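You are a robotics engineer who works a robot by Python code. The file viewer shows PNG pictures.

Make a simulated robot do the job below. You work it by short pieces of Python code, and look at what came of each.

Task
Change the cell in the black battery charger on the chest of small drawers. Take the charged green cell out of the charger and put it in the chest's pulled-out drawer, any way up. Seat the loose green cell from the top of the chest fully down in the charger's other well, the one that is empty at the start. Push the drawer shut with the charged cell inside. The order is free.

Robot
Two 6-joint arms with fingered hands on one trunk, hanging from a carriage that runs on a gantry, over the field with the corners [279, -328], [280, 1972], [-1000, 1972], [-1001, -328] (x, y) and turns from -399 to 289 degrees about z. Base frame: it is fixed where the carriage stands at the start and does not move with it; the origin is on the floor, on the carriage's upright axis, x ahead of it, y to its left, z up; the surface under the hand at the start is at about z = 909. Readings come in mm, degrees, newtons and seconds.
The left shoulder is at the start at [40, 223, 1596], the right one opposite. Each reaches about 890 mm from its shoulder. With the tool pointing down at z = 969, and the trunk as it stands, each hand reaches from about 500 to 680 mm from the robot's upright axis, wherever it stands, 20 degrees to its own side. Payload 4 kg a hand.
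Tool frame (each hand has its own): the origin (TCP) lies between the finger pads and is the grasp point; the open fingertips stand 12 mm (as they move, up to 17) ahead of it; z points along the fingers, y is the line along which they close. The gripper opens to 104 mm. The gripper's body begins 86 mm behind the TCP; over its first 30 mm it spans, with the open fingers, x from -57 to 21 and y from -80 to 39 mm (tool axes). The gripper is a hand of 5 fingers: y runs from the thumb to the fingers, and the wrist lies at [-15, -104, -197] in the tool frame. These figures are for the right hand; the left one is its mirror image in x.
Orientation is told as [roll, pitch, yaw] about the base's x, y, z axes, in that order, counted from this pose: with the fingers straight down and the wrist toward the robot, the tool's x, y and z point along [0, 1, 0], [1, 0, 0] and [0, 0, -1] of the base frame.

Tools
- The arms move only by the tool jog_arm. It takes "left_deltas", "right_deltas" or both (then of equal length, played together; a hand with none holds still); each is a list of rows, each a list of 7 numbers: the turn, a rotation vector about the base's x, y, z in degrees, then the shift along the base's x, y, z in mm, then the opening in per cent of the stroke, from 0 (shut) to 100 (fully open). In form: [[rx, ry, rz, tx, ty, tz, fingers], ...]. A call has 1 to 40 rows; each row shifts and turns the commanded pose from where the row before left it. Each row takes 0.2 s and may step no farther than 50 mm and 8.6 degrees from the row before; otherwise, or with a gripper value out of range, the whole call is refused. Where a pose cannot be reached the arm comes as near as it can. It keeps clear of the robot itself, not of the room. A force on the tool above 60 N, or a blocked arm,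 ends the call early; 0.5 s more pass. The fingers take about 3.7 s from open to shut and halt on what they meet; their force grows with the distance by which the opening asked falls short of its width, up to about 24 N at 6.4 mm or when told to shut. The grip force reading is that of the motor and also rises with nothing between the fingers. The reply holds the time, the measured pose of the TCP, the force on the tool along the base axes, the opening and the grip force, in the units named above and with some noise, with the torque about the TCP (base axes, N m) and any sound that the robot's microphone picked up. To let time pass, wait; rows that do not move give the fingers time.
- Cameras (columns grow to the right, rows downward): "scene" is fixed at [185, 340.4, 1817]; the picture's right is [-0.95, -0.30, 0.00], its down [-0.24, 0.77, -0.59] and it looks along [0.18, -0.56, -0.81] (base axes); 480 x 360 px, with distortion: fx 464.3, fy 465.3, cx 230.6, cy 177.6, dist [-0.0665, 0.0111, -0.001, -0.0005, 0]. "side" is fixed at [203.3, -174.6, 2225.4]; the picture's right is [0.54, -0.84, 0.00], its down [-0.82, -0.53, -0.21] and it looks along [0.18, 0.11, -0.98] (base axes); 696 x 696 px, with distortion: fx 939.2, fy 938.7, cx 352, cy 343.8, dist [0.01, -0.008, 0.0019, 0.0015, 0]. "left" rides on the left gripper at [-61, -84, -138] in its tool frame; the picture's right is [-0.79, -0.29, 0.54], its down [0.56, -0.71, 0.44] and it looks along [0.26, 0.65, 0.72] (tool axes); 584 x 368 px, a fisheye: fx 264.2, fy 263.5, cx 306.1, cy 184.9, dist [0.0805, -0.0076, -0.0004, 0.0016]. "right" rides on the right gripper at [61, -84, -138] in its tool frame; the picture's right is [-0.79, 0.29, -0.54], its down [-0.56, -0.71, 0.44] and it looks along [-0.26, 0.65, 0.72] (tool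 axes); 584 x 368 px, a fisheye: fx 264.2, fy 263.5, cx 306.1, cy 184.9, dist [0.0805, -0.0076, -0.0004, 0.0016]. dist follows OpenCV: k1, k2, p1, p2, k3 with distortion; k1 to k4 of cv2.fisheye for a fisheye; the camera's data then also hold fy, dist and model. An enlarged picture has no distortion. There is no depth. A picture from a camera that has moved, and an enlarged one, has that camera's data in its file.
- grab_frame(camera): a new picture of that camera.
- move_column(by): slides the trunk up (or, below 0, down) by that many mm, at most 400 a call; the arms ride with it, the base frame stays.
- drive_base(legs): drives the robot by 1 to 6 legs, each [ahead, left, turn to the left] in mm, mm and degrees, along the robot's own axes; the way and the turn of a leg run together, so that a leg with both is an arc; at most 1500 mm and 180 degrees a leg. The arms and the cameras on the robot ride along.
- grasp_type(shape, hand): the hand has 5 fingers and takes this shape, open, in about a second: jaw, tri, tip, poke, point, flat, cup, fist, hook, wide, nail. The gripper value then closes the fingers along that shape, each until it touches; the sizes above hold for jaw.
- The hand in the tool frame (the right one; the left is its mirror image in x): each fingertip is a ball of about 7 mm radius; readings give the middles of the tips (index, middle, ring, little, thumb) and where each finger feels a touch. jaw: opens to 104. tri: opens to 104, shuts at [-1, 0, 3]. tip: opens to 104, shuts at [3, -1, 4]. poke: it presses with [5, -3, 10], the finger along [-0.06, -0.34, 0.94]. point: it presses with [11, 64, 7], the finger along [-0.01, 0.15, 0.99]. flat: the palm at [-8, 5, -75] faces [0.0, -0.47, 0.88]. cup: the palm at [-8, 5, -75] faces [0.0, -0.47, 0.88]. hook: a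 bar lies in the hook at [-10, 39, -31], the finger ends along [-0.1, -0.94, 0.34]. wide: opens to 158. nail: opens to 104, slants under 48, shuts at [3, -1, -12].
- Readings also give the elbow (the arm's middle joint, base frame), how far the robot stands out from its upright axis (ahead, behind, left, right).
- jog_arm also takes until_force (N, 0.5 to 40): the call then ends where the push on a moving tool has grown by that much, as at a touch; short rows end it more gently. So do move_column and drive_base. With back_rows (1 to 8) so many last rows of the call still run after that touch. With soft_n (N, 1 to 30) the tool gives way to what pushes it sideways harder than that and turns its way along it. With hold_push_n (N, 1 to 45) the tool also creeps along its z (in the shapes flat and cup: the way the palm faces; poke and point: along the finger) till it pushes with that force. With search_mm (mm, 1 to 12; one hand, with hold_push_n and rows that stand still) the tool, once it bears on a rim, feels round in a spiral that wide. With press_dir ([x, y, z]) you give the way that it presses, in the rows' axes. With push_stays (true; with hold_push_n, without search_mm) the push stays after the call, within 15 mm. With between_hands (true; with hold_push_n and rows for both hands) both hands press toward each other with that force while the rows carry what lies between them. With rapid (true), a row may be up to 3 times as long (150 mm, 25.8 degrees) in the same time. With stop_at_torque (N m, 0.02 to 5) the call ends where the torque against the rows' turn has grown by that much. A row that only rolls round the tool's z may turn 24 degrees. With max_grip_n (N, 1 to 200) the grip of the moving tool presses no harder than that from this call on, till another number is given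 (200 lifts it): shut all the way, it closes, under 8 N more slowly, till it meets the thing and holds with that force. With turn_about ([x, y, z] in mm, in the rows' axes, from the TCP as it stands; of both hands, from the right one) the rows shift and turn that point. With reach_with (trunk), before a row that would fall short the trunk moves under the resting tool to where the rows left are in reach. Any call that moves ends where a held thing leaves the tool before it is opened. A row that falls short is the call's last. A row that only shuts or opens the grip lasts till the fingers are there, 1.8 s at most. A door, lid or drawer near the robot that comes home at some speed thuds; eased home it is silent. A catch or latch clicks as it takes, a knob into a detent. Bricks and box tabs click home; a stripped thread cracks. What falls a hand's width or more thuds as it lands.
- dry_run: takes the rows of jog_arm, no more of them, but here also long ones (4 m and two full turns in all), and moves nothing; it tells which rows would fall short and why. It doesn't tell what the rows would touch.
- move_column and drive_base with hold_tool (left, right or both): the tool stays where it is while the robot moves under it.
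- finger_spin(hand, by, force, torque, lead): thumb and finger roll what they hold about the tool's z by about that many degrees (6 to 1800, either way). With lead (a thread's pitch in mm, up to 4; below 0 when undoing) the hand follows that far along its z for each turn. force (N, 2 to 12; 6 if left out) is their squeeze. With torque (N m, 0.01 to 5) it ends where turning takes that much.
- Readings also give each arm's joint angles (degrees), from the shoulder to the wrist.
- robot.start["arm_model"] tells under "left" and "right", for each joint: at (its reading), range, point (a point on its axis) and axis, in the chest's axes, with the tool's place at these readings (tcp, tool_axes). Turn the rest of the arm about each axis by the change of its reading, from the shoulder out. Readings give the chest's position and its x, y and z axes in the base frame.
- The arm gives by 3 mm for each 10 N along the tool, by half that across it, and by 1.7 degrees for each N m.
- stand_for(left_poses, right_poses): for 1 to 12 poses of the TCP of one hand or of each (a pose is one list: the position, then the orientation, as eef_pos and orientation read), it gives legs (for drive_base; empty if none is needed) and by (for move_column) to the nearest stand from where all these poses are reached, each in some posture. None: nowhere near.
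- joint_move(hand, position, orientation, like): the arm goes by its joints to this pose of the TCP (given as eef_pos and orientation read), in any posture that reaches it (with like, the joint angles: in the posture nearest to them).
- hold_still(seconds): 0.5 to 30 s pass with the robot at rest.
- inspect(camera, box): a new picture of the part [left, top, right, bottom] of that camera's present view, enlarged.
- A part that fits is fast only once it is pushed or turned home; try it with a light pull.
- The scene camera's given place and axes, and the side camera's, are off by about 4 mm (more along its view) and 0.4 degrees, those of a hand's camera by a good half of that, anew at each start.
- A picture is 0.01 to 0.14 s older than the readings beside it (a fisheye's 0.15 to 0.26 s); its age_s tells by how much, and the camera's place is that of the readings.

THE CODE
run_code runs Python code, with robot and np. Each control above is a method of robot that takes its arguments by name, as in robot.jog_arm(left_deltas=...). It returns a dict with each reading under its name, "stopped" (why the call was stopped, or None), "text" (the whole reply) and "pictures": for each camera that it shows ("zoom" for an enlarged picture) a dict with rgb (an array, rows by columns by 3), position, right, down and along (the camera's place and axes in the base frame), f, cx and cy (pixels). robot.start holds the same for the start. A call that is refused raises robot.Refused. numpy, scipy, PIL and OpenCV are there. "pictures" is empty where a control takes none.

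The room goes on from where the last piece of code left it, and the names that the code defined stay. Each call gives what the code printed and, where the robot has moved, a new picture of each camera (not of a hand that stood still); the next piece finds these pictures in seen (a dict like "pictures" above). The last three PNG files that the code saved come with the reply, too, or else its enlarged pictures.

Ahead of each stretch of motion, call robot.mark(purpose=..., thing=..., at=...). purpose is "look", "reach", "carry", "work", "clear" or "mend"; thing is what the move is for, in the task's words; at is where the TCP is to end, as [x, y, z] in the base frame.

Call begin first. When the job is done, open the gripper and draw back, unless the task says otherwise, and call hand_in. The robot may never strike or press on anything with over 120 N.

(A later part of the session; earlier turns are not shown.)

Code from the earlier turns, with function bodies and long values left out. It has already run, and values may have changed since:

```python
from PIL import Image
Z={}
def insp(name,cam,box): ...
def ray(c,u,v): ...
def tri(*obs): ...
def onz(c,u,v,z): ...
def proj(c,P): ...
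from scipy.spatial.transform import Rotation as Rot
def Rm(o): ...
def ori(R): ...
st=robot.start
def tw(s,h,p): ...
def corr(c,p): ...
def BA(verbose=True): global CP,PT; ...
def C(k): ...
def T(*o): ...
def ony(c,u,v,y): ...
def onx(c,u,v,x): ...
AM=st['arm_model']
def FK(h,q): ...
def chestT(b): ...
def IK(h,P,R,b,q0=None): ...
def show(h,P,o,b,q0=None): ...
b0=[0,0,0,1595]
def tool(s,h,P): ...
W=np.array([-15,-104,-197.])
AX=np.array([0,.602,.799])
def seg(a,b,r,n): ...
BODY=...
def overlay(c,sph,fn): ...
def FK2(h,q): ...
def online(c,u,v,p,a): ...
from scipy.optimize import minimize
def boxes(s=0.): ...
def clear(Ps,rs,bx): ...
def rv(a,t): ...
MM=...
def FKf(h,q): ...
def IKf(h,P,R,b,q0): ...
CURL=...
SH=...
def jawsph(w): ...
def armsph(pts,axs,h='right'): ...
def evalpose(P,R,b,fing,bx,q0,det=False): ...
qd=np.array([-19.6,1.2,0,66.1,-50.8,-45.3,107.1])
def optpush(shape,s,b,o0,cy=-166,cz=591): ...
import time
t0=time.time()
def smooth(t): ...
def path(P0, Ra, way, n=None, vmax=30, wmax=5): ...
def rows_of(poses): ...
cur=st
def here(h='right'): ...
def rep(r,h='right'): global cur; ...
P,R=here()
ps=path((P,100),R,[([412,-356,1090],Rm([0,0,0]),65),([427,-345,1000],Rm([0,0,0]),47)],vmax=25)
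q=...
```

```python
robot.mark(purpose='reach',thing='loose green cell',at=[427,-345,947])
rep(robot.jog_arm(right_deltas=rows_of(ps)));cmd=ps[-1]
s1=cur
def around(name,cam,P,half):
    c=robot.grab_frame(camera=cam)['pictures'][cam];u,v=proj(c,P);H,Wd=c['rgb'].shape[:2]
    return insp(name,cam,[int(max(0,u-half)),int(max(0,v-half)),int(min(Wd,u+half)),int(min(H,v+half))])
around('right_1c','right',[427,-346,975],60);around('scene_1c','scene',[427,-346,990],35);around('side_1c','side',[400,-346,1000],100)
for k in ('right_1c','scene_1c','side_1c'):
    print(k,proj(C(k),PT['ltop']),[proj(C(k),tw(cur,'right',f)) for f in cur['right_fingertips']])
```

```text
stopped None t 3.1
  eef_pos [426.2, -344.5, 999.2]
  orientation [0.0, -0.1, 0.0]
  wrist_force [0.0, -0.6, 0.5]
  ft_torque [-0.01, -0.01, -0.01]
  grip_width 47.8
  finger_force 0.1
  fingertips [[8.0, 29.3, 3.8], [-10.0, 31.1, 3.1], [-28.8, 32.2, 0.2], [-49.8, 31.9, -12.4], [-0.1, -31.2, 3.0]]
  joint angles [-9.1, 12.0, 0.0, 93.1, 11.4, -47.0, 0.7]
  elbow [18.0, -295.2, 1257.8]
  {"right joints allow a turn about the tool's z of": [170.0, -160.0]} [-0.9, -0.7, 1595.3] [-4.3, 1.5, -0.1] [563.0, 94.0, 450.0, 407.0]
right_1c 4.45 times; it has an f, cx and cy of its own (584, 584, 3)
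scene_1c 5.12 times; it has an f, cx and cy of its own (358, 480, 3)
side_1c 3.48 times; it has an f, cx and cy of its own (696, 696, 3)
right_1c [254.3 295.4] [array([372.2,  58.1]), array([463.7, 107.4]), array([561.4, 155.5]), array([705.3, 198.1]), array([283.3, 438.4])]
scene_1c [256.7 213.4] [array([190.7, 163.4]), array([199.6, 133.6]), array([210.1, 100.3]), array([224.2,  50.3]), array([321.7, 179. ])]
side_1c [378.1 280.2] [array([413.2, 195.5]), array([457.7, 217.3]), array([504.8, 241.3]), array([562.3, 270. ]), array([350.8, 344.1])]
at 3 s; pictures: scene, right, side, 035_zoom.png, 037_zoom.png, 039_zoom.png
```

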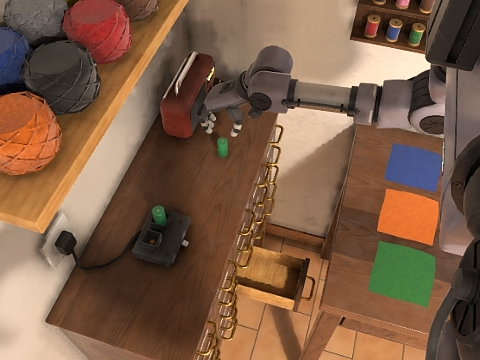

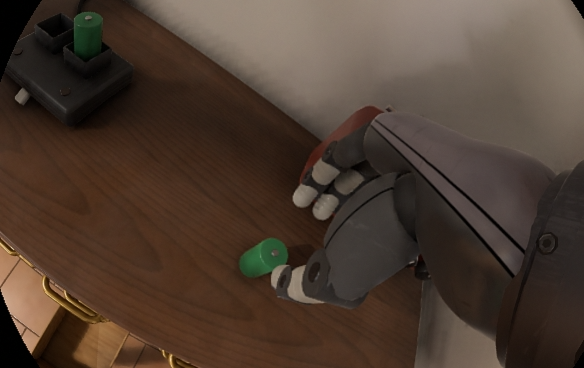

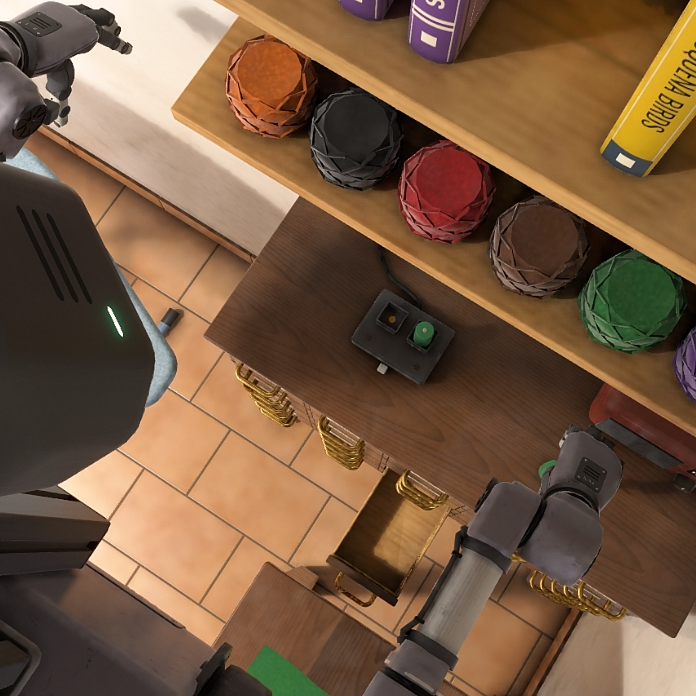

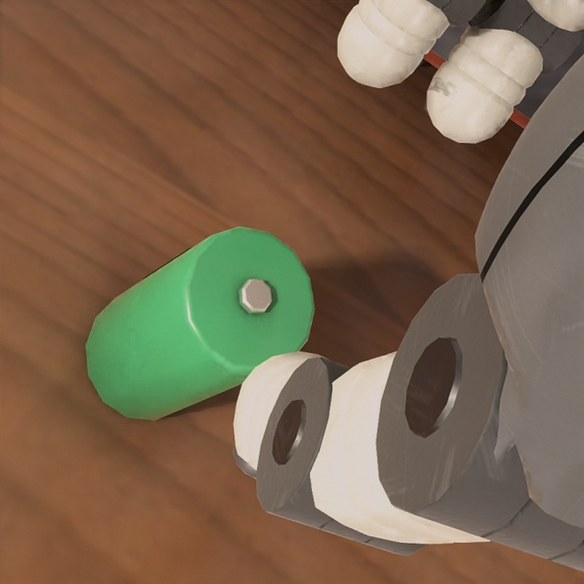

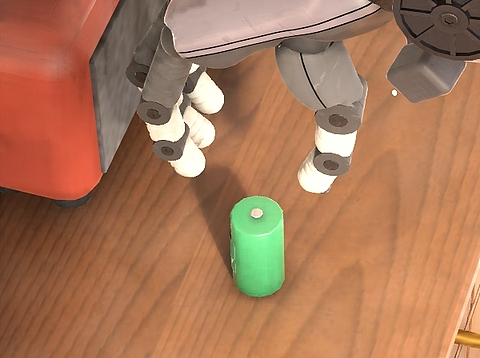

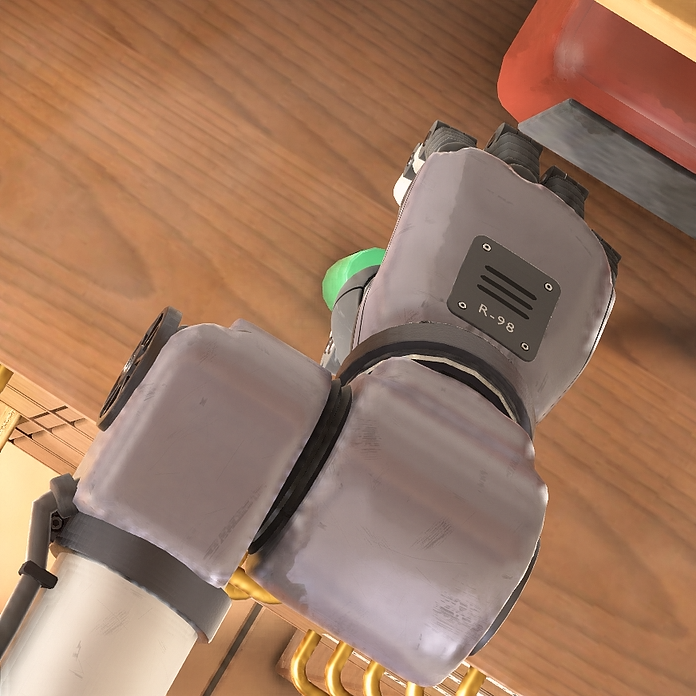

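```python
Z['right_1']=seen['right'];Z['scene_1']=seen['scene'];Z['side_1']=seen['side']
around('right_1ch','right',[480,-80,950],45)
ps=path((cmd[0],47),cmd[1],[([427.3,-345.3,947.5],cmd[1],44)],n=5)
rows=rows_of(ps)+[[0,0,0,0,0,0,g] for g in (30,17,17,17)]
rep(robot.jog_arm(right_deltas=rows,max_grip_n=14));cmd=(ps[-1][0],ps[-1][1],17)
s2=cur
around('right_2c','right',[427,-346,940],55);around('scene_2c','scene',[427,-346,950],30)
for k in ('right_2c','scene_2c'): print(k,proj(C(k),PT['ltop']))
```

```text
right_1ch 1.30 times; it has an f, cx and cy of its own (584, 584, 3)
stopped None t 7.2
  eef_pos [426.7, -345.6, 948.9]
  orientation [-0.1, -0.1, 0.0]
  wrist_force [0.7, 0.2, 0.1]
  ft_torque [-0.02, 0.0, 0.05]
  grip_width 20.4
  finger_force 7.7
  fingertips [[7.7, 16.4, 3.3], [-9.8, 17.6, 3.9], [-26.8, 11.0, 0.2], [-45.7, 13.0, -11.4], [0.2, -16.8, 2.1]]
  joint angles [-6.1, 10.1, 0.0, 80.9, 12.0, -38.0, -2.7]
  elbow [32.4, -282.5, 1255.3]
  {'left_mean force': [0.05, -0.06, -0.08], 'right_mean force': [-0.17, -0.22, -0.1], 'right_touch': [[4.3, 12.2, 2.9], [-7.5, 12.6, 4.1], None, None, [-0.4, -11.1, 1.8]], "right joints allow a turn about the tool's z of": [150.0, -110.0]} [-0.9, -0.7, 1595.3] [-4.3, 1.5, -0.1] [563.0, 94.0, 450.0, 407.0]
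right_2c 4.96 times; it has an f, cx and cy of its own (584, 584, 3)
scene_2c 5.98 times; it has an f, cx and cy of its own (358, 480, 3)
right_2c [372.4 234.6]
scene_2c [253.6 153.3]
at 7 s; pictures: scene, right, side, 042_zoom.png, 045_zoom.png, 047_zoom.png
```

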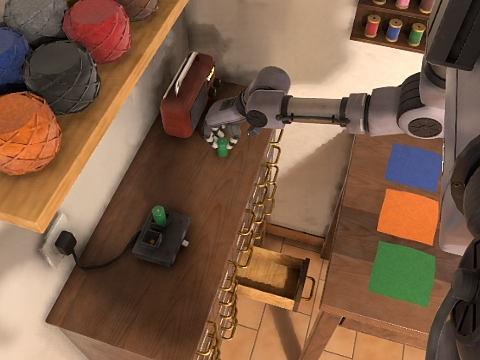

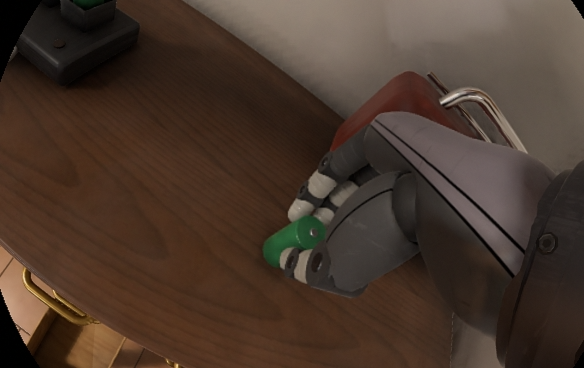

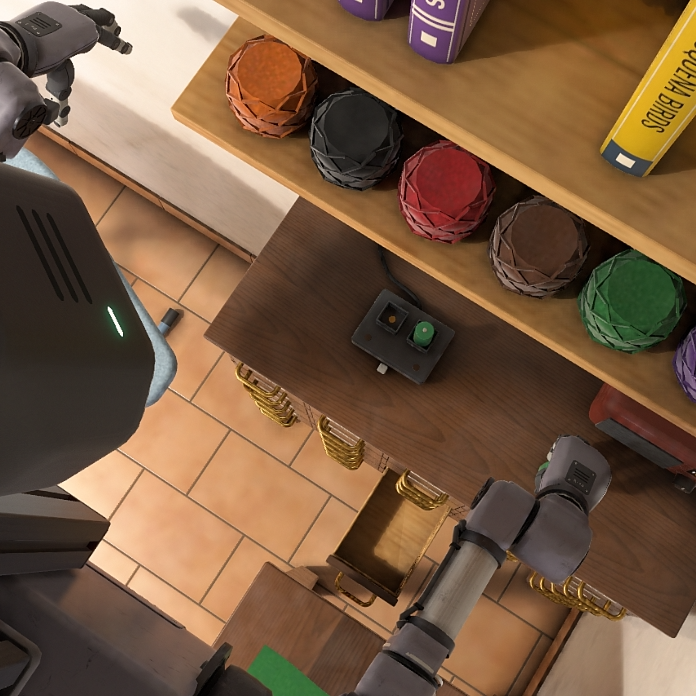

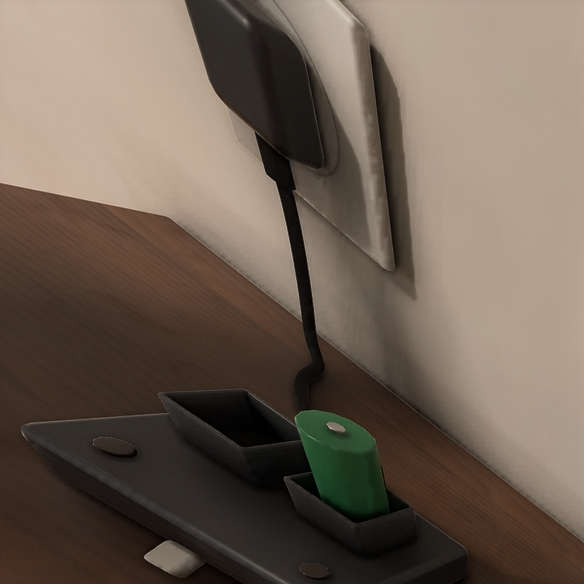

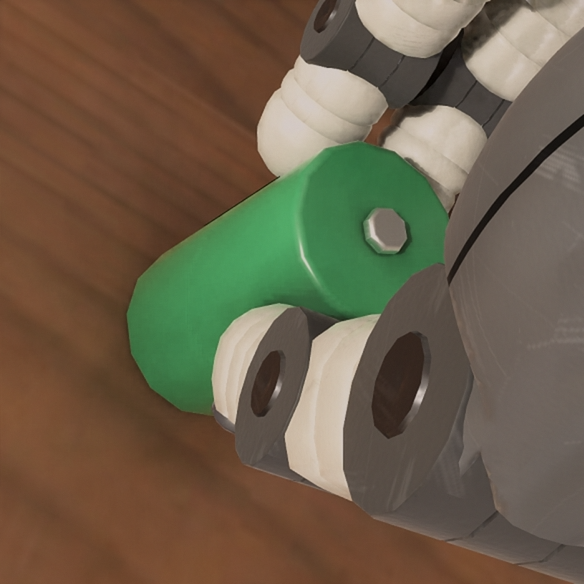

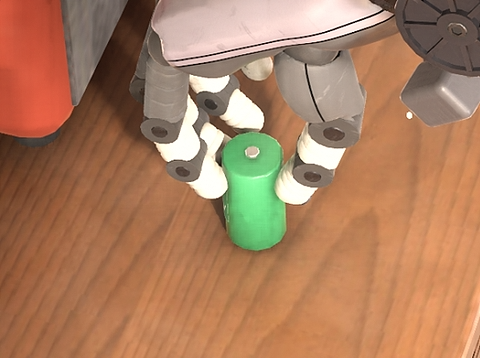

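```python
TH=np.linspace(0,2*np.pi,10,endpoint=False)
def armarr(pts,axs,h='right'):
    Wp=pts[5];a=axs[5]*(-1 if h=='right' else 1);f=axs[4]*np.sign(axs[4]@(pts[5]-pts[3]));g=np.cross(a,f)
    ring=np.outer(np.cos(TH),f)+np.outer(np.sin(TH),g)
    Ps=np.r_[Wp-20*a+27*ring,Wp+15*a+27*ring,Wp+78*a+24*ring,Wp+62.6*a-np.outer([30,60,90,120,150],f),Wp+104*a-np.outer([55,85,115,145],f),Wp+62.6*a-np.outer([180,220],f),[pts[3]]]
    return Ps,np.r_[[18]*30,[39]*5,[8]*4,[50]*2,80]
def armsph(pts,axs,h='right'): return list(zip(*armarr(pts,axs,h)))
BODY[0]=(W,40);BODY[1]=(W+28*AX,40);BODY[2]=(W+58*AX,39)
_,_,pts,axs=FKf('right',cur['right_joint angles']);pts+=np.array(cur['chest position'])
sph=[(tw(cur,'right',p),r) for p,r in BODY+jawsph(20)]+armsph(pts,axs)
insp('side_2a','side',[370,420,640,696]);insp('scene_2a','scene',[195,50,375,170])
overlay(C('side_2a'),sph,'o1.png');overlay(C('scene_2a'),sph,'o2.png')
def ev(P,R,b,HP,Hr,bx,q0):
    q,e,pts,axs=IKf('right',P,R,b,q0);A,ar=armarr(pts,axs)
    return q,e,clear(np.r_[P+HP@R.T,A],np.r_[Hr,ar],bx)
def pen(q,e): return 2*e+max(0,abs(q[6])-160)+max(0,abs(q[4])-150)+max(0,25-q[3])+max(0,15-abs(q[5]))+max(0,abs(q[5])-100)+max(0,-14-q[1])
def arr(f): return np.array([p for p,r in BODY+f]),np.array([r for p,r in BODY+f],float)
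def worst(D,bx,n=5):
    m=D.min(0);return [(bx[0][j],int(D[:,j].argmin()),int(round(m[j]))) for j in np.argsort(m)[:n]]
def NM(f,x0,stp,n=250):
    x0=np.array(x0,float);return minimize(f,x0,method='Nelder-Mead',options=dict(initial_simplex=np.r_[[x0],x0+np.diag(stp)],xatol=.5,fatol=.1,maxfev=n))
def optpush(shape,s,b,o0,cp0,q0=qd,pr=True):
    tip,fing=SH[shape];bx=boxes(s);cp=np.array(cp0,float)+[s,0,0];bonus=np.array([22 if n[0]=='d' else 0 for n in bx[0]]);HP,Hr=arr(fing)
    def f(o):
        R=Rm(o);q,e,D=ev(cp-R@tip,R,b,HP,Hr,bx,q0);m=(D+bonus).min(0)
        return 3*np.log(np.exp(-m/3).sum())+pen(q,e)+2*max(0,-D.min())
    r=NM(f,o0,[12,12,12]);R=Rm(r.x);q,e,D=ev(cp-R@tip,R,b,HP,Hr,bx,q0)
    if pr: print(' ',shape,s,r.x,round(-r.fun),q,worst(D,bx,4))
    return r.x,-r.fun
def optdrop(b,x0,q0=qd,pr=True):
    bx=boxes();bonus=np.array([10 if n[0]=='d' else 0 for n in bx[0]]);HP,Hr=arr(jawsph(38)+[(np.array([0,0,27.]),15)])
    def f(x):
        R=Rm(x[2:]);q,e,D=ev(np.array([x[0],x[1],572]),R,b,HP,Hr,bx,q0);m=(D+bonus).min(0)
        return 3*np.log(np.exp(-m/3).sum())+pen(q,e)+max(0,np.degrees(np.arccos(-R[2,2]))-14)
    r=NM(f,x0,[10,10,8,8,15],400);x=r.x;q,e,D=ev(np.array([x[0],x[1],572]),Rm(x[2:]),b,HP,Hr,bx,q0)
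    if pr: print('  drop',x,round(-r.fun),q,worst(D,bx))
    return x,-r.fun
t0=time.time()
for b in ([0,150,0,1310],[60,150,0,1320],[0,330,0,1260],[60,330,0,1260],[150,100,30,1320],[200,200,40,1300],[-50,250,-30,1220]):
    print(b)
    optdrop(b,[235,-205,0,0,-70]);optdrop(b,[225,-205,0,10,-20],[-15,0,0,60,-20,-20,40])
    for sh,cp in (('point',[143.5,-166,591]),('poke',[143.5,-166,591])):
        optpush(sh,0,b,[-20,0,-100],cp);optpush(sh,187,b,[-30,0,-60],cp)
print(time.time()-t0)
```

```text
side_2a 2.53 times; it has an f, cx and cy of its own (696, 696, 3)
scene_2a 2.64 times; it has an f, cx and cy of its own (358, 480, 3)
[0, 150, 0, 1310]
  drop [ 235.2 -183.2  -13.5    2.2  -76.3] -1 [-11.3  -3.9   0.   59.6 -47.8 -61.5  99.7] [('dl', 52, -10), ('ttop', 89, 3), ('h12', 65, 8), ('cface', 3, 9), ('h11', 3, 12)]
  drop [ 207.4 -226.6    5.9    1.8   72.4] 18 [ -10.5   25.1    0.    63.4   70.3  -64.9 -104.1] [('dl', 29, 12), ('dr', 52, 12), ('dfront', 50, 16), ('h01', 41, 24), ('ttop', 3, 25)]
  point 0 [  -0.5   19.4 -158.5] 21 [-20.8  -3.8   0.   87.2  -9.8 -83.  160. ] [('dfront', 24, 3), ('dl', 24, 22), ('leg', 19, 22), ('apron', 19, 26)]
  point 187 [ 22.8  -6.6 -73.3] 5 [-16.2  -5.7   0.   52.1 -95.3 -37.8 159.1] [('cface', 24, 7), ('dfront', 24, 8), ('h11', 9, 12), ('h10', 27, 12)]
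  poke 0 [-31.1  -6.2 -58.2] -3 [-22.7  -9.2   0.   61.3 -73.1 -65.2  95.7] [('dfront', 24, -7), ('dl', 24, 5), ('apron', 33, 14), ('leg', 15, 20)]
  poke 187 [  8.3 -34.6 -63.9] -22 [  -2.4   -3.3    0.    25.3 -115.   -63.6  163.9] [('ttop', 73, -5), ('h11', 7, -5), ('h01', 25, -5), ('cface', 24, 0)]
[60, 150, 0, 1320]
  drop [ 236.2 -195.4    4.1   -9.6  -97.9] 4 [-17.7  -4.9   0.   53.7 -63.7 -60.5 143.5] [('dl', 52, -3), ('dfront', 43, 3), ('ttop', 89, 9), ('h12', 3, 12), ('cface', 3, 12)]
  drop [ 211.1 -208.8    4.7   13.1   29.6] 13 [-28.5  18.7   0.   80.4  48.1 -37.3 -51. ] [('dfront', 54, 10), ('dl', 22, 13), ('h01', 19, 15), ('ttop', 3, 15), ('apron', 3, 27)]
  point 0 [ -38.6   22.4 -196.9] 26 [-28.8  25.    0.   85.9  62.  -73.7 159.6] [('dfront', 24, 6), ('dl', 24, 28), ('dh', 24, 29), ('apron', 19, 31)]
  point 187 [ 20.   -5.4 -71.9] 4 [-23.2  -5.3   0.   55.7 -96.5 -36.6 159.8] [('cface', 24, 6), ('dfront', 24, 7), ('h11', 9, 10), ('ttop', 71, 12)]
  poke 0 [-30.9  -6.2 -58.6] -3 [-28.7  -8.8   0.   60.8 -75.9 -62.5 102.6] [('dfront', 24, -7), ('dl', 24, 5), ('apron', 33, 14), ('leg', 15, 20)]
  poke 187 [  8.3 -35.3 -64.1] -26 [  -7.8   -3.2    0.    25.4 -117.5  -66.5  169.2] [('h11', 7, -5), ('ttop', 72, -4), ('h01', 25, -4), ('cface', 24, 0)]
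[0, 330, 0, 1260]
  drop [ 237.5 -211.     8.9  -10.9  -92.5] 10 [-17.8  16.3   0.   62.  -44.3 -51.3 130.9] [('dl', 50, 4), ('dfront', 43, 5), ('dr', 29, 12), ('ttop', 88, 13), ('h12', 3, 16)]
  drop [ 211.1 -223.     5.2   13.    29.7] 13 [-15.4  41.7   0.   61.7  81.7 -47.2 -69.4] [('dfront', 54, 10), ('dr', 47, 14), ('h01', 19, 15), ('ttop', 60, 15), ('apron', 3, 27)]
  point 0 [   7.3   12.9 -153.6] 21 [-21.6  17.5   0.   89.3   1.7 -87.4 160. ] [('dfront', 24, 2), ('dl', 24, 20), ('leg', 19, 24), ('h13', 48, 28)]
  point 187 [ 28.   -6.2 -71.4] 7 [-23.2  15.7   0.   63.2 -78.2 -24.4 160. ] [('cface', 24, 8), ('dfront', 24, 9), ('h10', 27, 13), ('h01', 22, 13)]
  poke 0 [-31.2  -6.2 -58.2] -3 [-27.9  11.7   0.   75.5 -48.  -63.   83. ] [('dfront', 24, -8), ('dl', 24, 5), ('apron', 33, 14), ('leg', 15, 20)]
  poke 187 [  5.1 -38.4 -57.1] -8 [ -11.8   14.9    0.    43.2 -108.3  -48.7  160.1] [('h11', 8, -2), ('h01', 25, -2), ('cface', 24, 1), ('dfront', 24, 3)]
[60, 330, 0, 1260]
  drop [ 244.9 -211.3    8.1  -11.5  -95.2] 9 [-24.1  16.6   0.   65.7 -44.  -53.3 134.6] [('dl', 50, 4), ('dfront', 43, 11), ('h11', 3, 13), ('h12', 3, 13), ('dr', 29, 13)]
  drop [ 218.8 -200.5    3.6   17.3    1.2] 11 [-32.1  39.4   0.   78.2  58.  -30.9 -19.2] [('dfront', 54, 15), ('dr', 43, 16), ('h01', 19, 17), ('ttop', 87, 17), ('dl', 22, 26)]
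  point 0 [   5.9   12.3 -151.1] 20 [-31.4  19.    0.   94.7   2.7 -83.6 159.9] [('dfront', 24, 1), ('dl', 24, 19), ('leg', 19, 23), ('h12', 3, 26)]
  point 187 [ 15.4 -15.4 -60.9] 5 [-30.   16.5   0.   63.6 -91.1 -29.8 158.9] [('cface', 24, 6), ('dfront', 24, 7), ('h10', 38, 10), ('h11', 9, 13)]
  poke 0 [-31.2  -6.2 -58.2] -3 [-36.   12.4   0.   78.  -49.7 -60.6  88.7] [('dfront', 24, -8), ('dl', 24, 5), ('apron', 33, 14), ('leg', 15, 20)]
  poke 187 [  4.8 -37.4 -57.2] -10 [ -20.4   15.6    0.    49.7 -106.5  -49.6  161.2] [('h01', 25, -2), ('h11', 7, -2), ('cface', 24, 0), ('dfront', 24, 3)]
[150, 100, 30, 1320]
  drop [ 234.4 -198.8   -2.1   13.9  -90.8] 8 [-47.6  -3.4   0.   74.1 -31.9 -44.3 144.2] [('dr', 29, 5), ('dl', 54, 7), ('dfront', 43, 9), ('ttop', 91, 11), ('cface', 3, 12)]
  drop [ 226.5 -191.7  -10.3   19.   -54.4] -1 [-48.7  -2.6   0.   73.8 -36.4 -37.  109.3] [('dr', 43, 5), ('dl', 54, 6), ('ttop', 87, 8), ('h12', 3, 11), ('h01', 9, 14)]
  point 0 [  -9.4   17.7 -136.9] 12 [-52.7 -11.8   0.   91.9  -8.1 -60.1 159.8] [('dfront', 24, -1), ('leg', 19, 16), ('apron', 19, 20), ('h02', 3, 20)]
  point 187 [  8.   -0.2 -68.1] -2 [-42.1 -12.1   0.   67.1 -75.9 -47.9 157.5] [('h11', 8, 0), ('cface', 24, 1), ('dfront', 24, 3), ('ttop', 70, 3)]
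  poke 0 [-32.2  -5.9 -85.1] -6 [-38.4 -14.1   0.   64.1 -40.1 -78.2 129.4] [('dfront', 24, -8), ('dl', 38, 0), ('apron', 33, 12), ('leg', 33, 16)]
  poke 187 [-14.4 -33.3 -34.6] -38 [ -27.1   -7.4    0.    31.4 -105.3  -76.8  161.4] [('h11', 7, -11), ('ttop', 71, -11), ('h01', 32, -9), ('cface', 20, -4)]
[200, 200, 40, 1300]
  drop [ 232.3 -204.1  -13.5    3.7  -68.1] 10 [-55.4  -1.3   0.   61.5 -48.6 -39.9 149.2] [('dr', 36, 7), ('dl', 50, 8), ('ttop', 91, 13), ('h12', 3, 13), ('h11', 3, 16)]
  drop [ 212.7 -201.1  -13.4   22.4   -5.3] 2 [ -59.9    9.     0.    54.6 -112.8  -15.3  160. ] [('dfront', 54, 9), ('h01', 14, 16), ('ttop', 84, 17), ('dl', 21, 18), ('dr', 47, 19)]
  point 0 [ -12.    18.1 -134.4] 10 [-66.   -5.2   0.   88.7   5.8 -43.6 159.5] [('dfront', 24, -2), ('leg', 31, 15), ('h02', 3, 18), ('apron', 31, 19)]
  point 187 [ -1.1   1.8 -55.3] -7 [-57.6  -5.3   0.   69.3 -73.5 -40.  160. ] [('cface', 24, -2), ('dfront', 24, 0), ('h11', 8, 2), ('h12', 3, 7)]
  poke 0 [-31.2  -6.2 -60.4] -4 [-52.  -13.    0.   54.4 -60.2 -59.8 142.5] [('dfront', 24, -8), ('dl', 38, 4), ('apron', 33, 13), ('ttop', 70, 18)]
  poke 187 [-11.4 -26.  -45.9] -53 [-44.   -4.8   0.   46.9 -86.2 -67.5 165.8] [('cface', 20, -15), ('h11', 7, -15), ('h01', 28, -14), ('dfront', 24, -2)]
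[-50, 250, -30, 1220]
  drop [ 225.  -214.1  -11.    -6.3  -64.5] 16 [  4.4  -9.    0.   57.2 -62.6 -44.7  70. ] [('dl', 50, 8), ('dr', 45, 8), ('dfront', 47, 17), ('ttop', 88, 27), ('h11', 3, 27)]
  drop [ 196.  -232.5    0.3    4.2   86.5] 14 [  37.5    8.2    0.    25.    33.7  -84.1 -132.5] [('dr', 53, 7), ('dfront', 50, 9), ('dl', 29, 11), ('apron', 3, 19), ('h02', 77, 22)]
  point 0 [  10.5   28.6 -181. ] 24 [  3.  -13.8   0.   80.4 -25.3 -87.9 159.8] [('dfront', 24, 6), ('dl', 26, 21), ('leg', 9, 27), ('h13', 68, 30)]
  point 187 [ 30.2  -5.6 -71.7] 8 [ -3.6 -11.4   0.   58.8 -79.9 -15.  116.8] [('cface', 24, 9), ('dfront', 24, 10), ('h10', 27, 13), ('h01', 22, 13)]
  poke 0 [-31.1  -6.2 -56.6] -3 [ -8.6 -14.2   0.   69.2 -78.2 -53.1  59.4] [('dfront', 24, -7), ('dl', 24, 4), ('apron', 33, 14), ('leg', 15, 18)]
  poke 187 [  5.8 -43.9 -54.3] -1 [   8.9   -4.7    0.    32.8 -149.7  -44.7  160. ] [('h01', 25, 2), ('cface', 24, 2), ('h11', 8, 2), ('dfront', 24, 4)]
7.842023611068726
at 7 s; pictures: o1.png, o2.png
```

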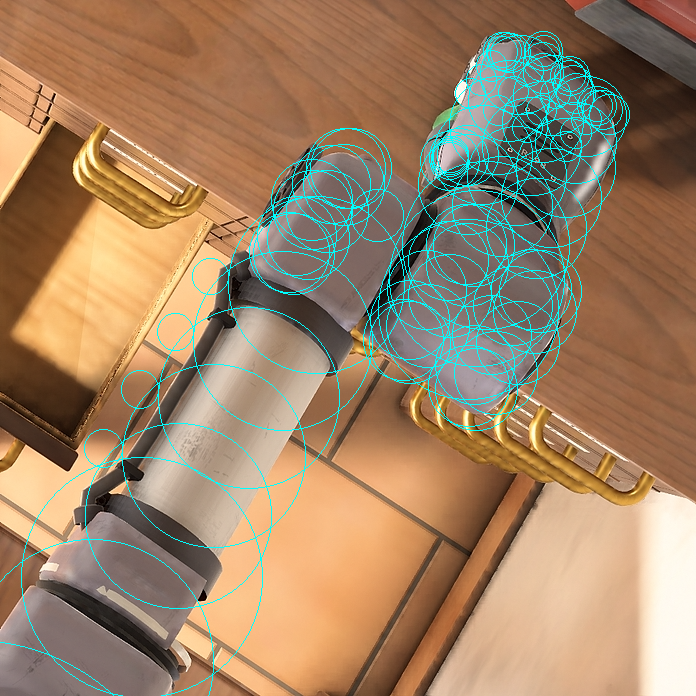

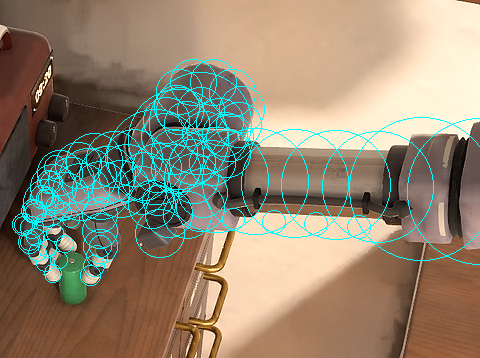

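```python
im=Image.fromarray(np.clip(Z['right_t']['rgb'][150:260,0:220].astype(float)*2.5,0,255).astype('uint8')).resize((1100,550),Image.BICUBIC);im.save('o1.png')
im=Image.fromarray(np.clip(Z['scene_t']['rgb'][160:300,180:380].astype(float)*1.2,0,255).astype('uint8')).resize((1000,700),Image.BICUBIC);im.save('o2.png')
print(ony(C('right_t'),55,196,-144.5),ony(C('right_t'),20,195,-144.5),ony(C('right_t'),110,205,-144.5))
for p in [(55,196),(300,245),(503,288)]: print(onx(C('right_t'),*p,80))
print('top edge',onx(C('right_t'),0,217,111),onx(C('right_t'),0,193,111),onx(C('right_t'),583,330,111),onx(C('right_t'),583,308,111))
for p in [(268,238),(273,233),(479,302),(479,292)]: print([ony(C('scene_t'),*p,y) for y in (-100,-110,-120)])
```

```text
[  81.6 -144.5  670.4] [  94.4 -144.5  721.5] [  45.  -144.5  544.6]
[  80.  -142.9  665.2]
[  80.  -315.   658.9]
[  80.  -508.6  656.8]
top edge [ 111.  -175.   804.9] [ 111.  -155.1  778. ] [ 111. -556.  802.] [ 111.  -562.2  765.1]
[array([  41.6, -100. ,  647.7]), array([  38.3, -110. ,  621.2]), array([  35.1, -120. ,  594.8])]
[array([  40.2, -100. ,  660.6]), array([  36.9, -110. ,  634.4]), array([  33.7, -120. ,  608.3])]
[array([-116.2, -100. ,  645.8]), array([-123.1, -110. ,  619.3]), array([-129.9, -120. ,  592.8])]
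[array([-110.6, -100. ,  665.1]), array([-117.3, -110. ,  639.1]), array([-124., -120.,  613.])]
at 7 s; pictures: o1.png, o2.png
```

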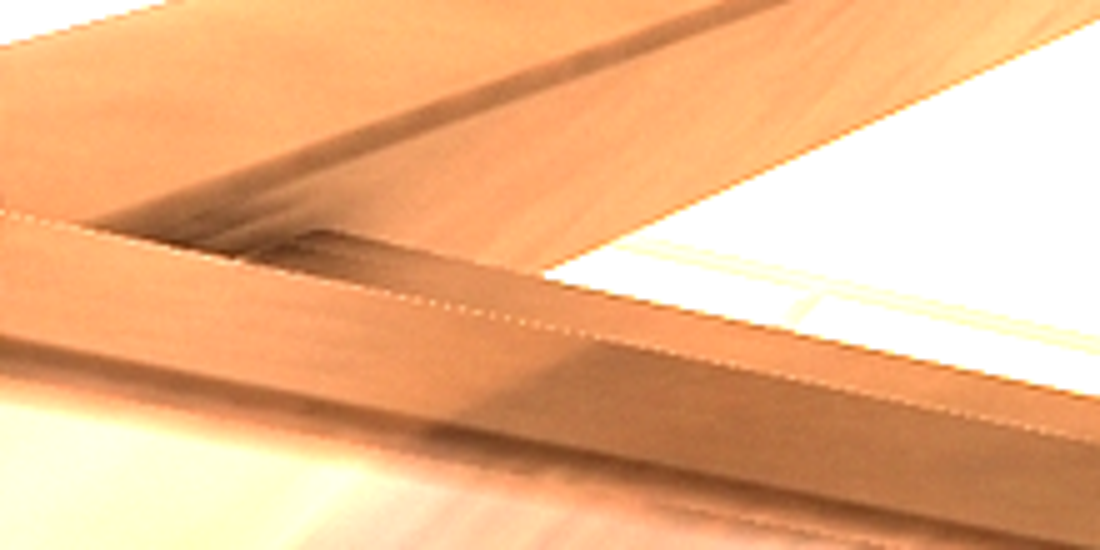

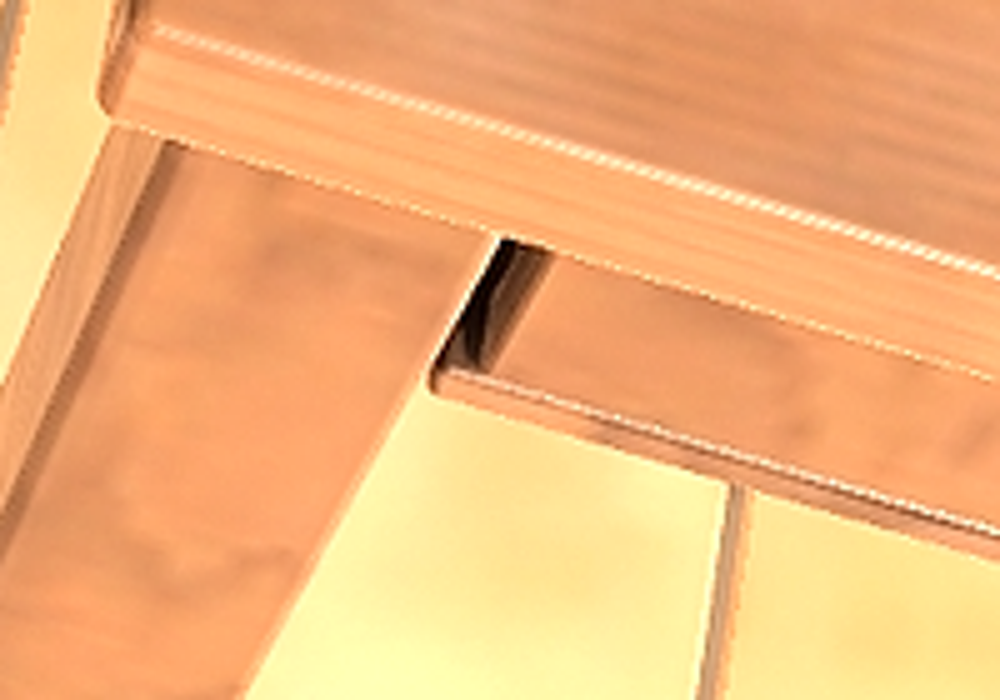

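```python
FD=np.array([0,.88,.47]);FN=np.array([0,-.47,.88])
FL=[]
for x0,x1,L in ((11,14,80),(-8,-9,86),(-27,-31,82),(-46,-56,65)): FL+=seg([x0,30,-79],np.array([x1,30,-79])+L*FD,8.5,6)
FL+=seg([4,-22,-95],[30,5,-52],16,3)+seg([30,5,-52],[42,35,-19],10,3)+[(np.array([42,0,-19.]),8)]
SH['flat']=(np.array([-9,30,-79])+68*FD,FL)
def optflat(s,b,o0,q0,shape='flat'):
    tip,fing=SH[shape];bx=boxes(s);cp=np.array([107.+s,-216,565]);bonus=np.array([99 if n=='dh' else 10 if n[0]=='d' else 0 for n in bx[0]]);HP,Hr=arr(fing)
    def f(o):
        R=Rm([0,o[0],o[1]]);q,e,D=ev(cp-R@tip,R,b,HP,Hr,bx,q0);m=(D+bonus).min(0)
        return 3*np.log(np.exp(-m/3).sum())+pen(q,e)+.1*abs(o[1])
    r=NM(f,o0,[10,10]);R=Rm([0,*r.x]);q,e,D=ev(cp-R@tip,R,b,HP,Hr,bx,q0)
    print(' ',shape,s,r.x,round(-r.fun),q,worst(D,bx,5))
qz=[-20,0,0,70,10,-60,0]
for b in ([0,100,0,1340],[0,150,0,1340],[0,150,0,1375],[50,120,0,1375],[50,150,0,1350],[60,60,20,1370],[120,60,25,1370]):
    print(b)
    optdrop(b,[210,-226,0,0,80],[-10,25,0,63,70,-65,-104]);optdrop(b,[210,-205,0,12,10],[-28,18,0,80,48,-37,-51])
    for s,p in ((0,76),(90,58),(187,34)): optflat(s,b,[p,0],qz)
```

```text
[0, 100, 0, 1340]
  drop [ 208.8 -227.     4.7    1.9   73.2] 18 [  -8.4   18.3    0.    59.4   64.4  -61.2 -106.4] [('dl', 29, 12), ('dr', 52, 12), ('dfront', 50, 17), ('h01', 41, 24), ('apron', 3, 25)]
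  drop [ 211.1 -219.8    5.3   12.9   29.1] 13 [-18.2  12.3   0.   72.4  41.3 -39.6 -50. ] [('dfront', 54, 10), ('h01', 19, 15), ('ttop', 60, 15), ('dr', 47, 17), ('dl', 22, 25)]
  flat 0 [ 66.7 -18.2] -17 [-22.7   7.3   0.   77.2  16.3 -83.3  13.3] [('apron', 50, -14), ('ttop', 2, -9), ('dh', 24, -7), ('leg', 50, -5), ('dfront', 21, 25)]
  flat 90 [ 59.5 -16.6] 30 [-14.6   5.6   0.   73.   12.  -80.4  12.6] [('dh', 24, -6), ('dfront', 25, 27), ('ttop', 83, 34), ('h03', 70, 36), ('h02', 61, 40)]
  flat 187 [35.5  0. ] 21 [-13.8   4.3   0.   69.3   5.2 -54.1  -1.9] [('dh', 25, -3), ('h01', 19, 23), ('ttop', 83, 24), ('cface', 31, 26), ('dfront', 31, 27)]
[0, 150, 0, 1340]
  drop [ 211.9 -228.7    2.2    3.6   74.1] 17 [  -5.9   22.5    0.    53.4   68.5  -60.4 -113.1] [('dr', 52, 12), ('dl', 29, 12), ('dfront', 50, 19), ('h01', 41, 23), ('apron', 3, 23)]
  drop [ 211.2 -213.5    4.5   13.3   29.8] 13 [-16.8  17.1   0.   69.1  48.1 -39.5 -54.7] [('dfront', 54, 10), ('h01', 19, 15), ('ttop', 60, 15), ('dl', 22, 17), ('dr', 47, 24)]
  flat 0 [ 66.7 -18.2] -17 [-21.7  13.4   0.   74.2  22.5 -82.1  11. ] [('apron', 50, -14), ('ttop', 2, -9), ('dh', 24, -7), ('leg', 50, -5), ('dfront', 21, 25)]
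  flat 90 [ 59.1 -13.7] 31 [-13.8  11.3   0.   70.3  16.7 -78.8   7.9] [('dh', 24, -5), ('dfront', 25, 28), ('ttop', 83, 35), ('h03', 80, 37), ('leg', 50, 39)]
  flat 187 [34.8 -0.1] 22 [-13.1  10.1   0.   67.1  12.4 -52.3  -4.9] [('dh', 25, -3), ('h01', 9, 24), ('cface', 31, 25), ('ttop', 83, 26), ('dfront', 31, 26)]
[0, 150, 0, 1375]
  drop [ 218.1 -229.8   -2.4    6.7   74.5] 16 [   1.3   19.5    0.    37.8   68.8  -52.4 -125.4] [('dl', 29, 10), ('dr', 54, 10), ('apron', 3, 21), ('h01', 41, 22), ('h02', 77, 23)]
  drop [ 210.8 -210.2    6.9   12.2   30.4] 13 [ -8.7  16.6   0.   52.9  59.7 -37.5 -69. ] [('dfront', 54, 10), ('h01', 19, 15), ('ttop', 3, 15), ('dl', 22, 15), ('apron', 3, 27)]
  flat 0 [ 66.7 -18.2] -17 [-15.9  11.8   0.   61.   21.2 -75.3   7.6] [('apron', 50, -14), ('ttop', 2, -9), ('dh', 24, -7), ('leg', 50, -5), ('dfront', 21, 25)]
  flat 90 [ 56.9 -16.5] 34 [ -9.9  10.1   0.   58.7  16.6 -69.1   7.8] [('dh', 24, -6), ('dfront', 25, 27), ('leg', 50, 40), ('h03', 79, 42), ('ttop', 83, 44)]
  flat 187 [31.7 -0.2] 23 [ -8.3   9.    0.   52.9  13.7 -39.9  -8.3] [('dh', 25, -3), ('cface', 31, 24), ('dfront', 31, 25), ('h01', 9, 28), ('ttop', 83, 32)]
[50, 120, 0, 1375]
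  drop [ 213.6 -228.9    0.6    5.1   74. ] 17 [  -9.5   18.4    0.    50.6   68.2  -53.  -118.9] [('dl', 29, 11), ('dr', 54, 11), ('dfront', 50, 20), ('apron', 3, 22), ('h01', 41, 23)]
  drop [ 217.8 -205.3    2.    16.8    3.4] 11 [-20.    7.5   0.   63.   21.4 -23.9 -16.9] [('dfront', 54, 14), ('dr', 43, 14), ('ttop', 60, 17), ('h01', 19, 17), ('dl', 22, 28)]
  flat 0 [ 66.7 -18.2] -17 [-23.5   8.9   0.   67.   18.6 -73.    9.5] [('apron', 50, -14), ('ttop', 2, -9), ('dh', 24, -7), ('leg', 50, -5), ('dfront', 21, 25)]
  flat 90 [ 57.4 -15.9] 34 [-17.9   7.2   0.   66.   13.7 -68.4   9.6] [('dh', 24, -5), ('dfront', 25, 27), ('leg', 50, 40), ('h03', 79, 43), ('apron', 50, 44)]
  flat 187 [31.8  0. ] 23 [-16.6   6.2   0.   60.4   9.3 -38.8  -5. ] [('dh', 25, -3), ('cface', 31, 24), ('dfront', 31, 25), ('h01', 19, 28), ('ttop', 83, 32)]
[50, 150, 0, 1350]
  drop [ 212.9 -228.7    1.3    3.9   74. ] 17 [ -12.3   22.9    0.    56.2   71.8  -56.9 -116.4] [('dl', 29, 11), ('dr', 54, 12), ('dfront', 50, 20), ('apron', 3, 23), ('h01', 41, 23)]
  drop [ 211.3 -203.7    7.2   12.    30.3] 12 [-21.5  17.9   0.   69.1  56.8 -37.4 -61.3] [('dl', 22, 9), ('dfront', 54, 10), ('h01', 19, 15), ('ttop', 3, 15), ('apron', 3, 28)]
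  flat 0 [ 66.7 -18.2] -17 [-26.8  13.4   0.   74.   23.  -76.8  10.1] [('apron', 50, -14), ('ttop', 2, -9), ('dh', 24, -7), ('leg', 50, -5), ('dfront', 21, 25)]
  flat 90 [ 57.9 -15.7] 33 [-20.7  11.6   0.   72.9  17.9 -73.2   9.4] [('dh', 24, -5), ('dfront', 25, 27), ('ttop', 83, 40), ('leg', 50, 40), ('h03', 80, 41)]
  flat 187 [33.6  0. ] 23 [-19.4  10.3   0.   68.6  13.2 -46.2  -5.2] [('dh', 25, -3), ('cface', 31, 25), ('h01', 19, 25), ('dfront', 31, 26), ('ttop', 83, 29)]
[60, 60, 20, 1370]
  drop [ 212.6 -228.8    1.8    3.6   74.1] 17 [ -29.4   18.8    0.    63.1   85.3  -38.7 -114.4] [('dr', 52, 11), ('dl', 29, 12), ('dfront', 50, 20), ('apron', 3, 23), ('h01', 41, 23)]
  drop [ 211.2 -219.2    3.3   13.6   27. ] 13 [-34.9   8.7   0.   70.1  42.  -15.  -38. ] [('dfront', 54, 9), ('ttop', 59, 16), ('h01', 19, 16), ('dr', 47, 16), ('dl', 22, 24)]
  flat 0 [ 66.8 -17.9] -17 [-37.9   4.6   0.   74.5  25.1 -62.9  23.1] [('apron', 50, -15), ('ttop', 2, -9), ('dh', 24, -7), ('leg', 50, -4), ('dfront', 21, 25)]
  flat 90 [ 57.3 -16.4] 34 [-33.7   5.1   0.   75.9  19.5 -59.9  26.1] [('dh', 24, -6), ('dfront', 25, 27), ('leg', 50, 40), ('h03', 59, 43), ('apron', 50, 44)]
  flat 187 [34.4 -0. ] 22 [-31.1   4.    0.   68.8   4.2 -35.4  18.7] [('dh', 25, -3), ('h01', 9, 24), ('cface', 31, 25), ('dfront', 31, 26), ('ttop', 82, 29)]
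[120, 60, 25, 1370]
  drop [ 216.1 -229.5   -1.1    5.5   74. ] 16 [ -38.    16.4    0.    64.1   96.6  -30.1 -126.1] [('dr', 54, 11), ('dl', 29, 11), ('apron', 3, 21), ('h02', 76, 22), ('dfront', 50, 22)]
  drop [ 213.5 -229.8   13.9    1.7   38.1] 13 [ -32.5   19.3    0.    44.1  135.7  -37.8 -125.5] [('dfront', 50, 13), ('dr', 50, 13), ('h01', 41, 15), ('ttop', 3, 17), ('apron', 3, 18)]
  flat 0 [ 66.7 -18.2] -17 [-44.4   1.4   0.   71.8  26.9 -52.9  22.8] [('apron', 50, -14), ('ttop', 2, -9), ('dh', 24, -7), ('leg', 50, -5), ('dfront', 21, 25)]
  flat 90 [ 57.2 -16.4] 34 [-41.7   2.3   0.   75.5  19.9 -50.8  27.7] [('dh', 24, -5), ('dfront', 25, 27), ('leg', 50, 40), ('h03', 59, 43), ('apron', 50, 44)]
  flat 187 [34.  0.] 23 [-38.9   1.3   0.   67.1  -0.7 -25.5  26.4] [('dh', 25, -3), ('h01', 9, 25), ('cface', 31, 25), ('dfront', 31, 26), ('ttop', 81, 29)]
at 7 s; pictures: none, as the robot has not moved
```

```python
def optfront(s,b,o0,q0,shape='flat'):
    tip,fing=SH[shape];tip=np.array([14,30,-79])+80*FD;bx=boxes(s);cp=np.array([141.+s,-205,590]);bonus=np.array([99 if n=='dfront' else 14 if n[0]=='d' else 0 for n in bx[0]]);HP,Hr=arr(fing)
    def f(o):
        R=Rm([0,o[0],o[1]]);q,e,D=ev(cp-R@tip,R,b,HP,Hr,bx,q0);m=(D+bonus).min(0)
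        return 3*np.log(np.exp(-m/3).sum())+pen(q,e)+.05*abs(o[1])
    r=NM(f,o0,[10,10]);R=Rm([0,*r.x]);q,e,D=ev(cp-R@tip,R,b,HP,Hr,bx,q0)
    print(' ',shape,s,r.x,round(-r.fun),q,worst(D,bx,6))
HP,Hr=arr(jawsph(38)+[(np.array([0,0,27.]),15)])
for b in ([0,140,0,1350],[0,140,0,1390],[25,140,0,1380],[50,140,0,1380]):
    print(b)
    for x,p,y in ((218,17,0),(218,17,10),(214,21,0),(218,18,-15),(218,20,-30)):
        q,e,D=ev(np.array([x,-205,572.]),Rm([0,p,y]),b,HP,Hr,boxes(),qz);print('  ',x,p,y,q,worst(D,boxes()))
    optfront(0,b,[65,-25],qz);optfront(180,b,[20,-10],qz)
def rel_rows(P,R,g=17):
    return [list(map(float,list(Rot.from_matrix(R@cmd[1].T).as_rotvec(degrees=True))+list(np.array(P)-cmd[0])+[g]))]
for dy in (100,140):
    for P,o,dz in (([489,-50,1030],[0,0,20],0),([489,-50,977],[0,0,20],0),([218,-205,572],[0,17,0],215),([218,-205,1000],[0,17,0],0),([218,-205,800],[0,17,0],0)):
        print(dy,P,robot.dry_run(right_deltas=rel_rows(np.array(P)+[0,-dy,dz],Rm(o)))['text'].split('right fingertips')[0])
```

```text
[0, 140, 0, 1350]
   218 17 0 [-17.3   8.7   0.   66.7  14.  -29.8  -6.9] [('ttop', 87, 1), ('dr', 43, 13), ('dfront', 54, 14), ('h01', 9, 18), ('dl', 22, 30)]
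   218 17 10 [-16.8   9.8   0.   67.4  21.6 -32.  -22. ] [('ttop', 87, 9), ('h01', 19, 13), ('dfront', 54, 14), ('dr', 47, 19), ('dl', 22, 21)]
   214 21 0 [-16.    8.7   0.   66.2  13.  -34.6  -6.1] [('ttop', 87, 9), ('dfront', 54, 10), ('dr', 43, 13), ('h01', 9, 17), ('dl', 22, 30)]
   218 18 -15 [-17.2   7.3   0.   64.9   2.4 -29.5  16.4] [('ttop', 87, -7), ('dr', 43, 1), ('dfront', 54, 15), ('h01', 9, 18), ('leg', 87, 29)]
   218 20 -30 [-16.4   6.6   0.   63.5  -5.1 -32.7  36.6] [('ttop', 87, -8), ('dr', 43, -8), ('dfront', 54, 17), ('h01', 9, 20), ('dl', 54, 27)]
  flat 0 [ 77.8 -29.4] 14 [-13.6  17.4   0.   70.8  34.7 -96.5  19.4] [('dfront', 24, -3), ('dh', 31, 5), ('apron', 42, 19), ('leg', 50, 19), ('h03', 80, 20), ('ttop', 15, 27)]
  flat 180 [23.2 -9.3] 5 [-18.4   8.3   0.   72.3   7.5 -40.3   7.8] [('dfront', 25, 0), ('dh', 31, 6), ('cface', 25, 6), ('h01', 22, 11), ('ttop', 82, 17), ('dr', 37, 31)]
[0, 140, 0, 1390]
   218 17 0 [ -9.8   7.7   0.   50.2  18.8 -21.3 -13.8] [('dr', 43, 13), ('dfront', 54, 14), ('ttop', 60, 17), ('h01', 9, 18), ('dl', 22, 30)]
   218 17 10 [ -9.3   8.8   0.   51.2  28.  -24.3 -30.9] [('h01', 19, 13), ('dfront', 54, 14), ('ttop', 60, 18), ('dr', 47, 19), ('dl', 22, 21)]
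   214 21 0 [ -8.5   7.7   0.   49.4  16.3 -25.6 -11.6] [('dfront', 54, 10), ('dr', 43, 13), ('h01', 9, 17), ('ttop', 87, 24), ('dl', 22, 30)]
   218 18 -15 [ -9.7   6.4   0.   47.5   2.5 -19.5  14.9] [('dr', 43, 1), ('ttop', 87, 5), ('dfront', 54, 15), ('h01', 9, 18), ('dl', 55, 32)]
   218 20 -30 [ -8.9   5.8   0.   45.3  -8.3 -22.   38.9] [('dr', 43, -8), ('ttop', 87, 1), ('dfront', 54, 17), ('h01', 9, 20), ('dl', 54, 27)]
  flat 0 [ 76.6 -30.4] 13 [ -7.8  15.1   0.   56.1  32.1 -87.8  14.7] [('dfront', 24, -3), ('dh', 31, 5), ('apron', 42, 18), ('leg', 50, 18), ('h03', 80, 20), ('ttop', 15, 23)]
  flat 180 [20.3 -9.9] 6 [-12.6   6.8   0.   55.8   7.  -26.8   6.5] [('dfront', 25, 0), ('dh', 31, 6), ('cface', 25, 6), ('h01', 22, 14), ('ttop', 82, 18), ('dr', 37, 31)]
[25, 140, 0, 1380]
   218 17 0 [-15.5   8.1   0.   57.4  17.4 -22.6 -11.4] [('dr', 43, 13), ('ttop', 87, 13), ('dfront', 54, 14), ('h01', 9, 18), ('dl', 22, 30)]
   218 17 10 [-15.1   9.2   0.   58.5  26.3 -25.4 -28.2] [('h01', 19, 13), ('dfront', 54, 14), ('ttop', 60, 19), ('dr', 47, 19), ('dl', 22, 21)]
   214 21 0 [-14.3   8.    0.   57.   15.3 -27.2  -9.6] [('dfront', 54, 10), ('dr', 43, 13), ('h01', 9, 17), ('ttop', 87, 20), ('dl', 22, 30)]
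   218 18 -15 [-15.4   6.7   0.   54.9   2.2 -21.3  15.9] [('dr', 43, 1), ('ttop', 87, 2), ('dfront', 54, 15), ('h01', 9, 18), ('dl', 55, 32)]
   218 20 -30 [-14.7   6.1   0.   53.1  -7.6 -24.   38.9] [('dr', 43, -8), ('ttop', 87, -1), ('dfront', 54, 17), ('h01', 9, 20), ('dl', 54, 27)]
  flat 0 [ 76.8 -30.2] 13 [-13.6  16.1   0.   63.6  33.6 -89.2  16.3] [('dfront', 24, -3), ('dh', 31, 5), ('apron', 42, 18), ('leg', 50, 18), ('h03', 80, 21), ('ttop', 15, 24)]
  flat 180 [ 20. -10.] 6 [-18.    7.1   0.   62.    6.4 -27.4   7.9] [('dfront', 25, 0), ('dh', 31, 6), ('cface', 25, 6), ('h01', 22, 14), ('ttop', 82, 14), ('dr', 37, 31)]
[50, 140, 0, 1380]
   218 17 0 [-18.8   8.2   0.   59.4  18.  -21.3 -11.6] [('dr', 43, 13), ('dfront', 54, 14), ('ttop', 87, 15), ('h01', 9, 18), ('dl', 22, 30)]
   218 17 10 [-18.4   9.4   0.   60.6  27.2 -24.1 -28.6] [('h01', 19, 13), ('dfront', 54, 14), ('ttop', 60, 19), ('dr', 47, 19), ('dl', 22, 21)]
   214 21 0 [-17.7   8.2   0.   59.1  15.7 -26.   -9.6] [('dfront', 54, 10), ('dr', 43, 13), ('h01', 9, 17), ('ttop', 87, 22), ('dl', 22, 30)]
   218 18 -15 [-18.7   6.8   0.   56.7   1.9 -19.8  16.5] [('dr', 43, 1), ('ttop', 87, 3), ('dfront', 54, 15), ('h01', 9, 18), ('dl', 55, 32)]
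   218 20 -30 [-18.    6.2   0.   54.9  -8.3 -22.6  39.9] [('dr', 43, -8), ('ttop', 87, 0), ('dfront', 54, 17), ('h01', 9, 20), ('dl', 54, 27)]
  flat 0 [ 77.3 -30.2] 13 [-16.9  16.6   0.   65.7  34.5 -88.3  16.3] [('dfront', 24, -3), ('dh', 31, 5), ('apron', 42, 18), ('leg', 50, 19), ('h03', 80, 19), ('ttop', 15, 25)]
  flat 180 [ 20.5 -10. ] 6 [-21.2   7.3   0.   64.1   6.6 -26.8   8.2] [('dfront', 25, 0), ('dh', 31, 6), ('cface', 25, 6), ('h01', 22, 13), ('ttop', 82, 17), ('dr', 37, 31)]
100 [489, -50, 1030] right hand would fall short: row 1 (row 1: the arm would meet the robot's body; short by 11.0 mm and 1.0 degrees; another posture of the arm reaches the last pose; with reach_with the robot looks for a place from which the rows are in reach)

100 [489, -50, 977] every row is in reach

100 [218, -205, 572] every row is in reach

100 [218, -205, 1000] every row is in reach

100 [218, -205, 800] every row is in reach

140 [489, -50, 1030] every row is in reach

140 [489, -50, 977] every row is in reach

140 [218, -205, 572] every row is in reach

140 [218, -205, 1000] every row is in reach

140 [218, -205, 800] every row is in reach
at 7 s; pictures: scene, side
```

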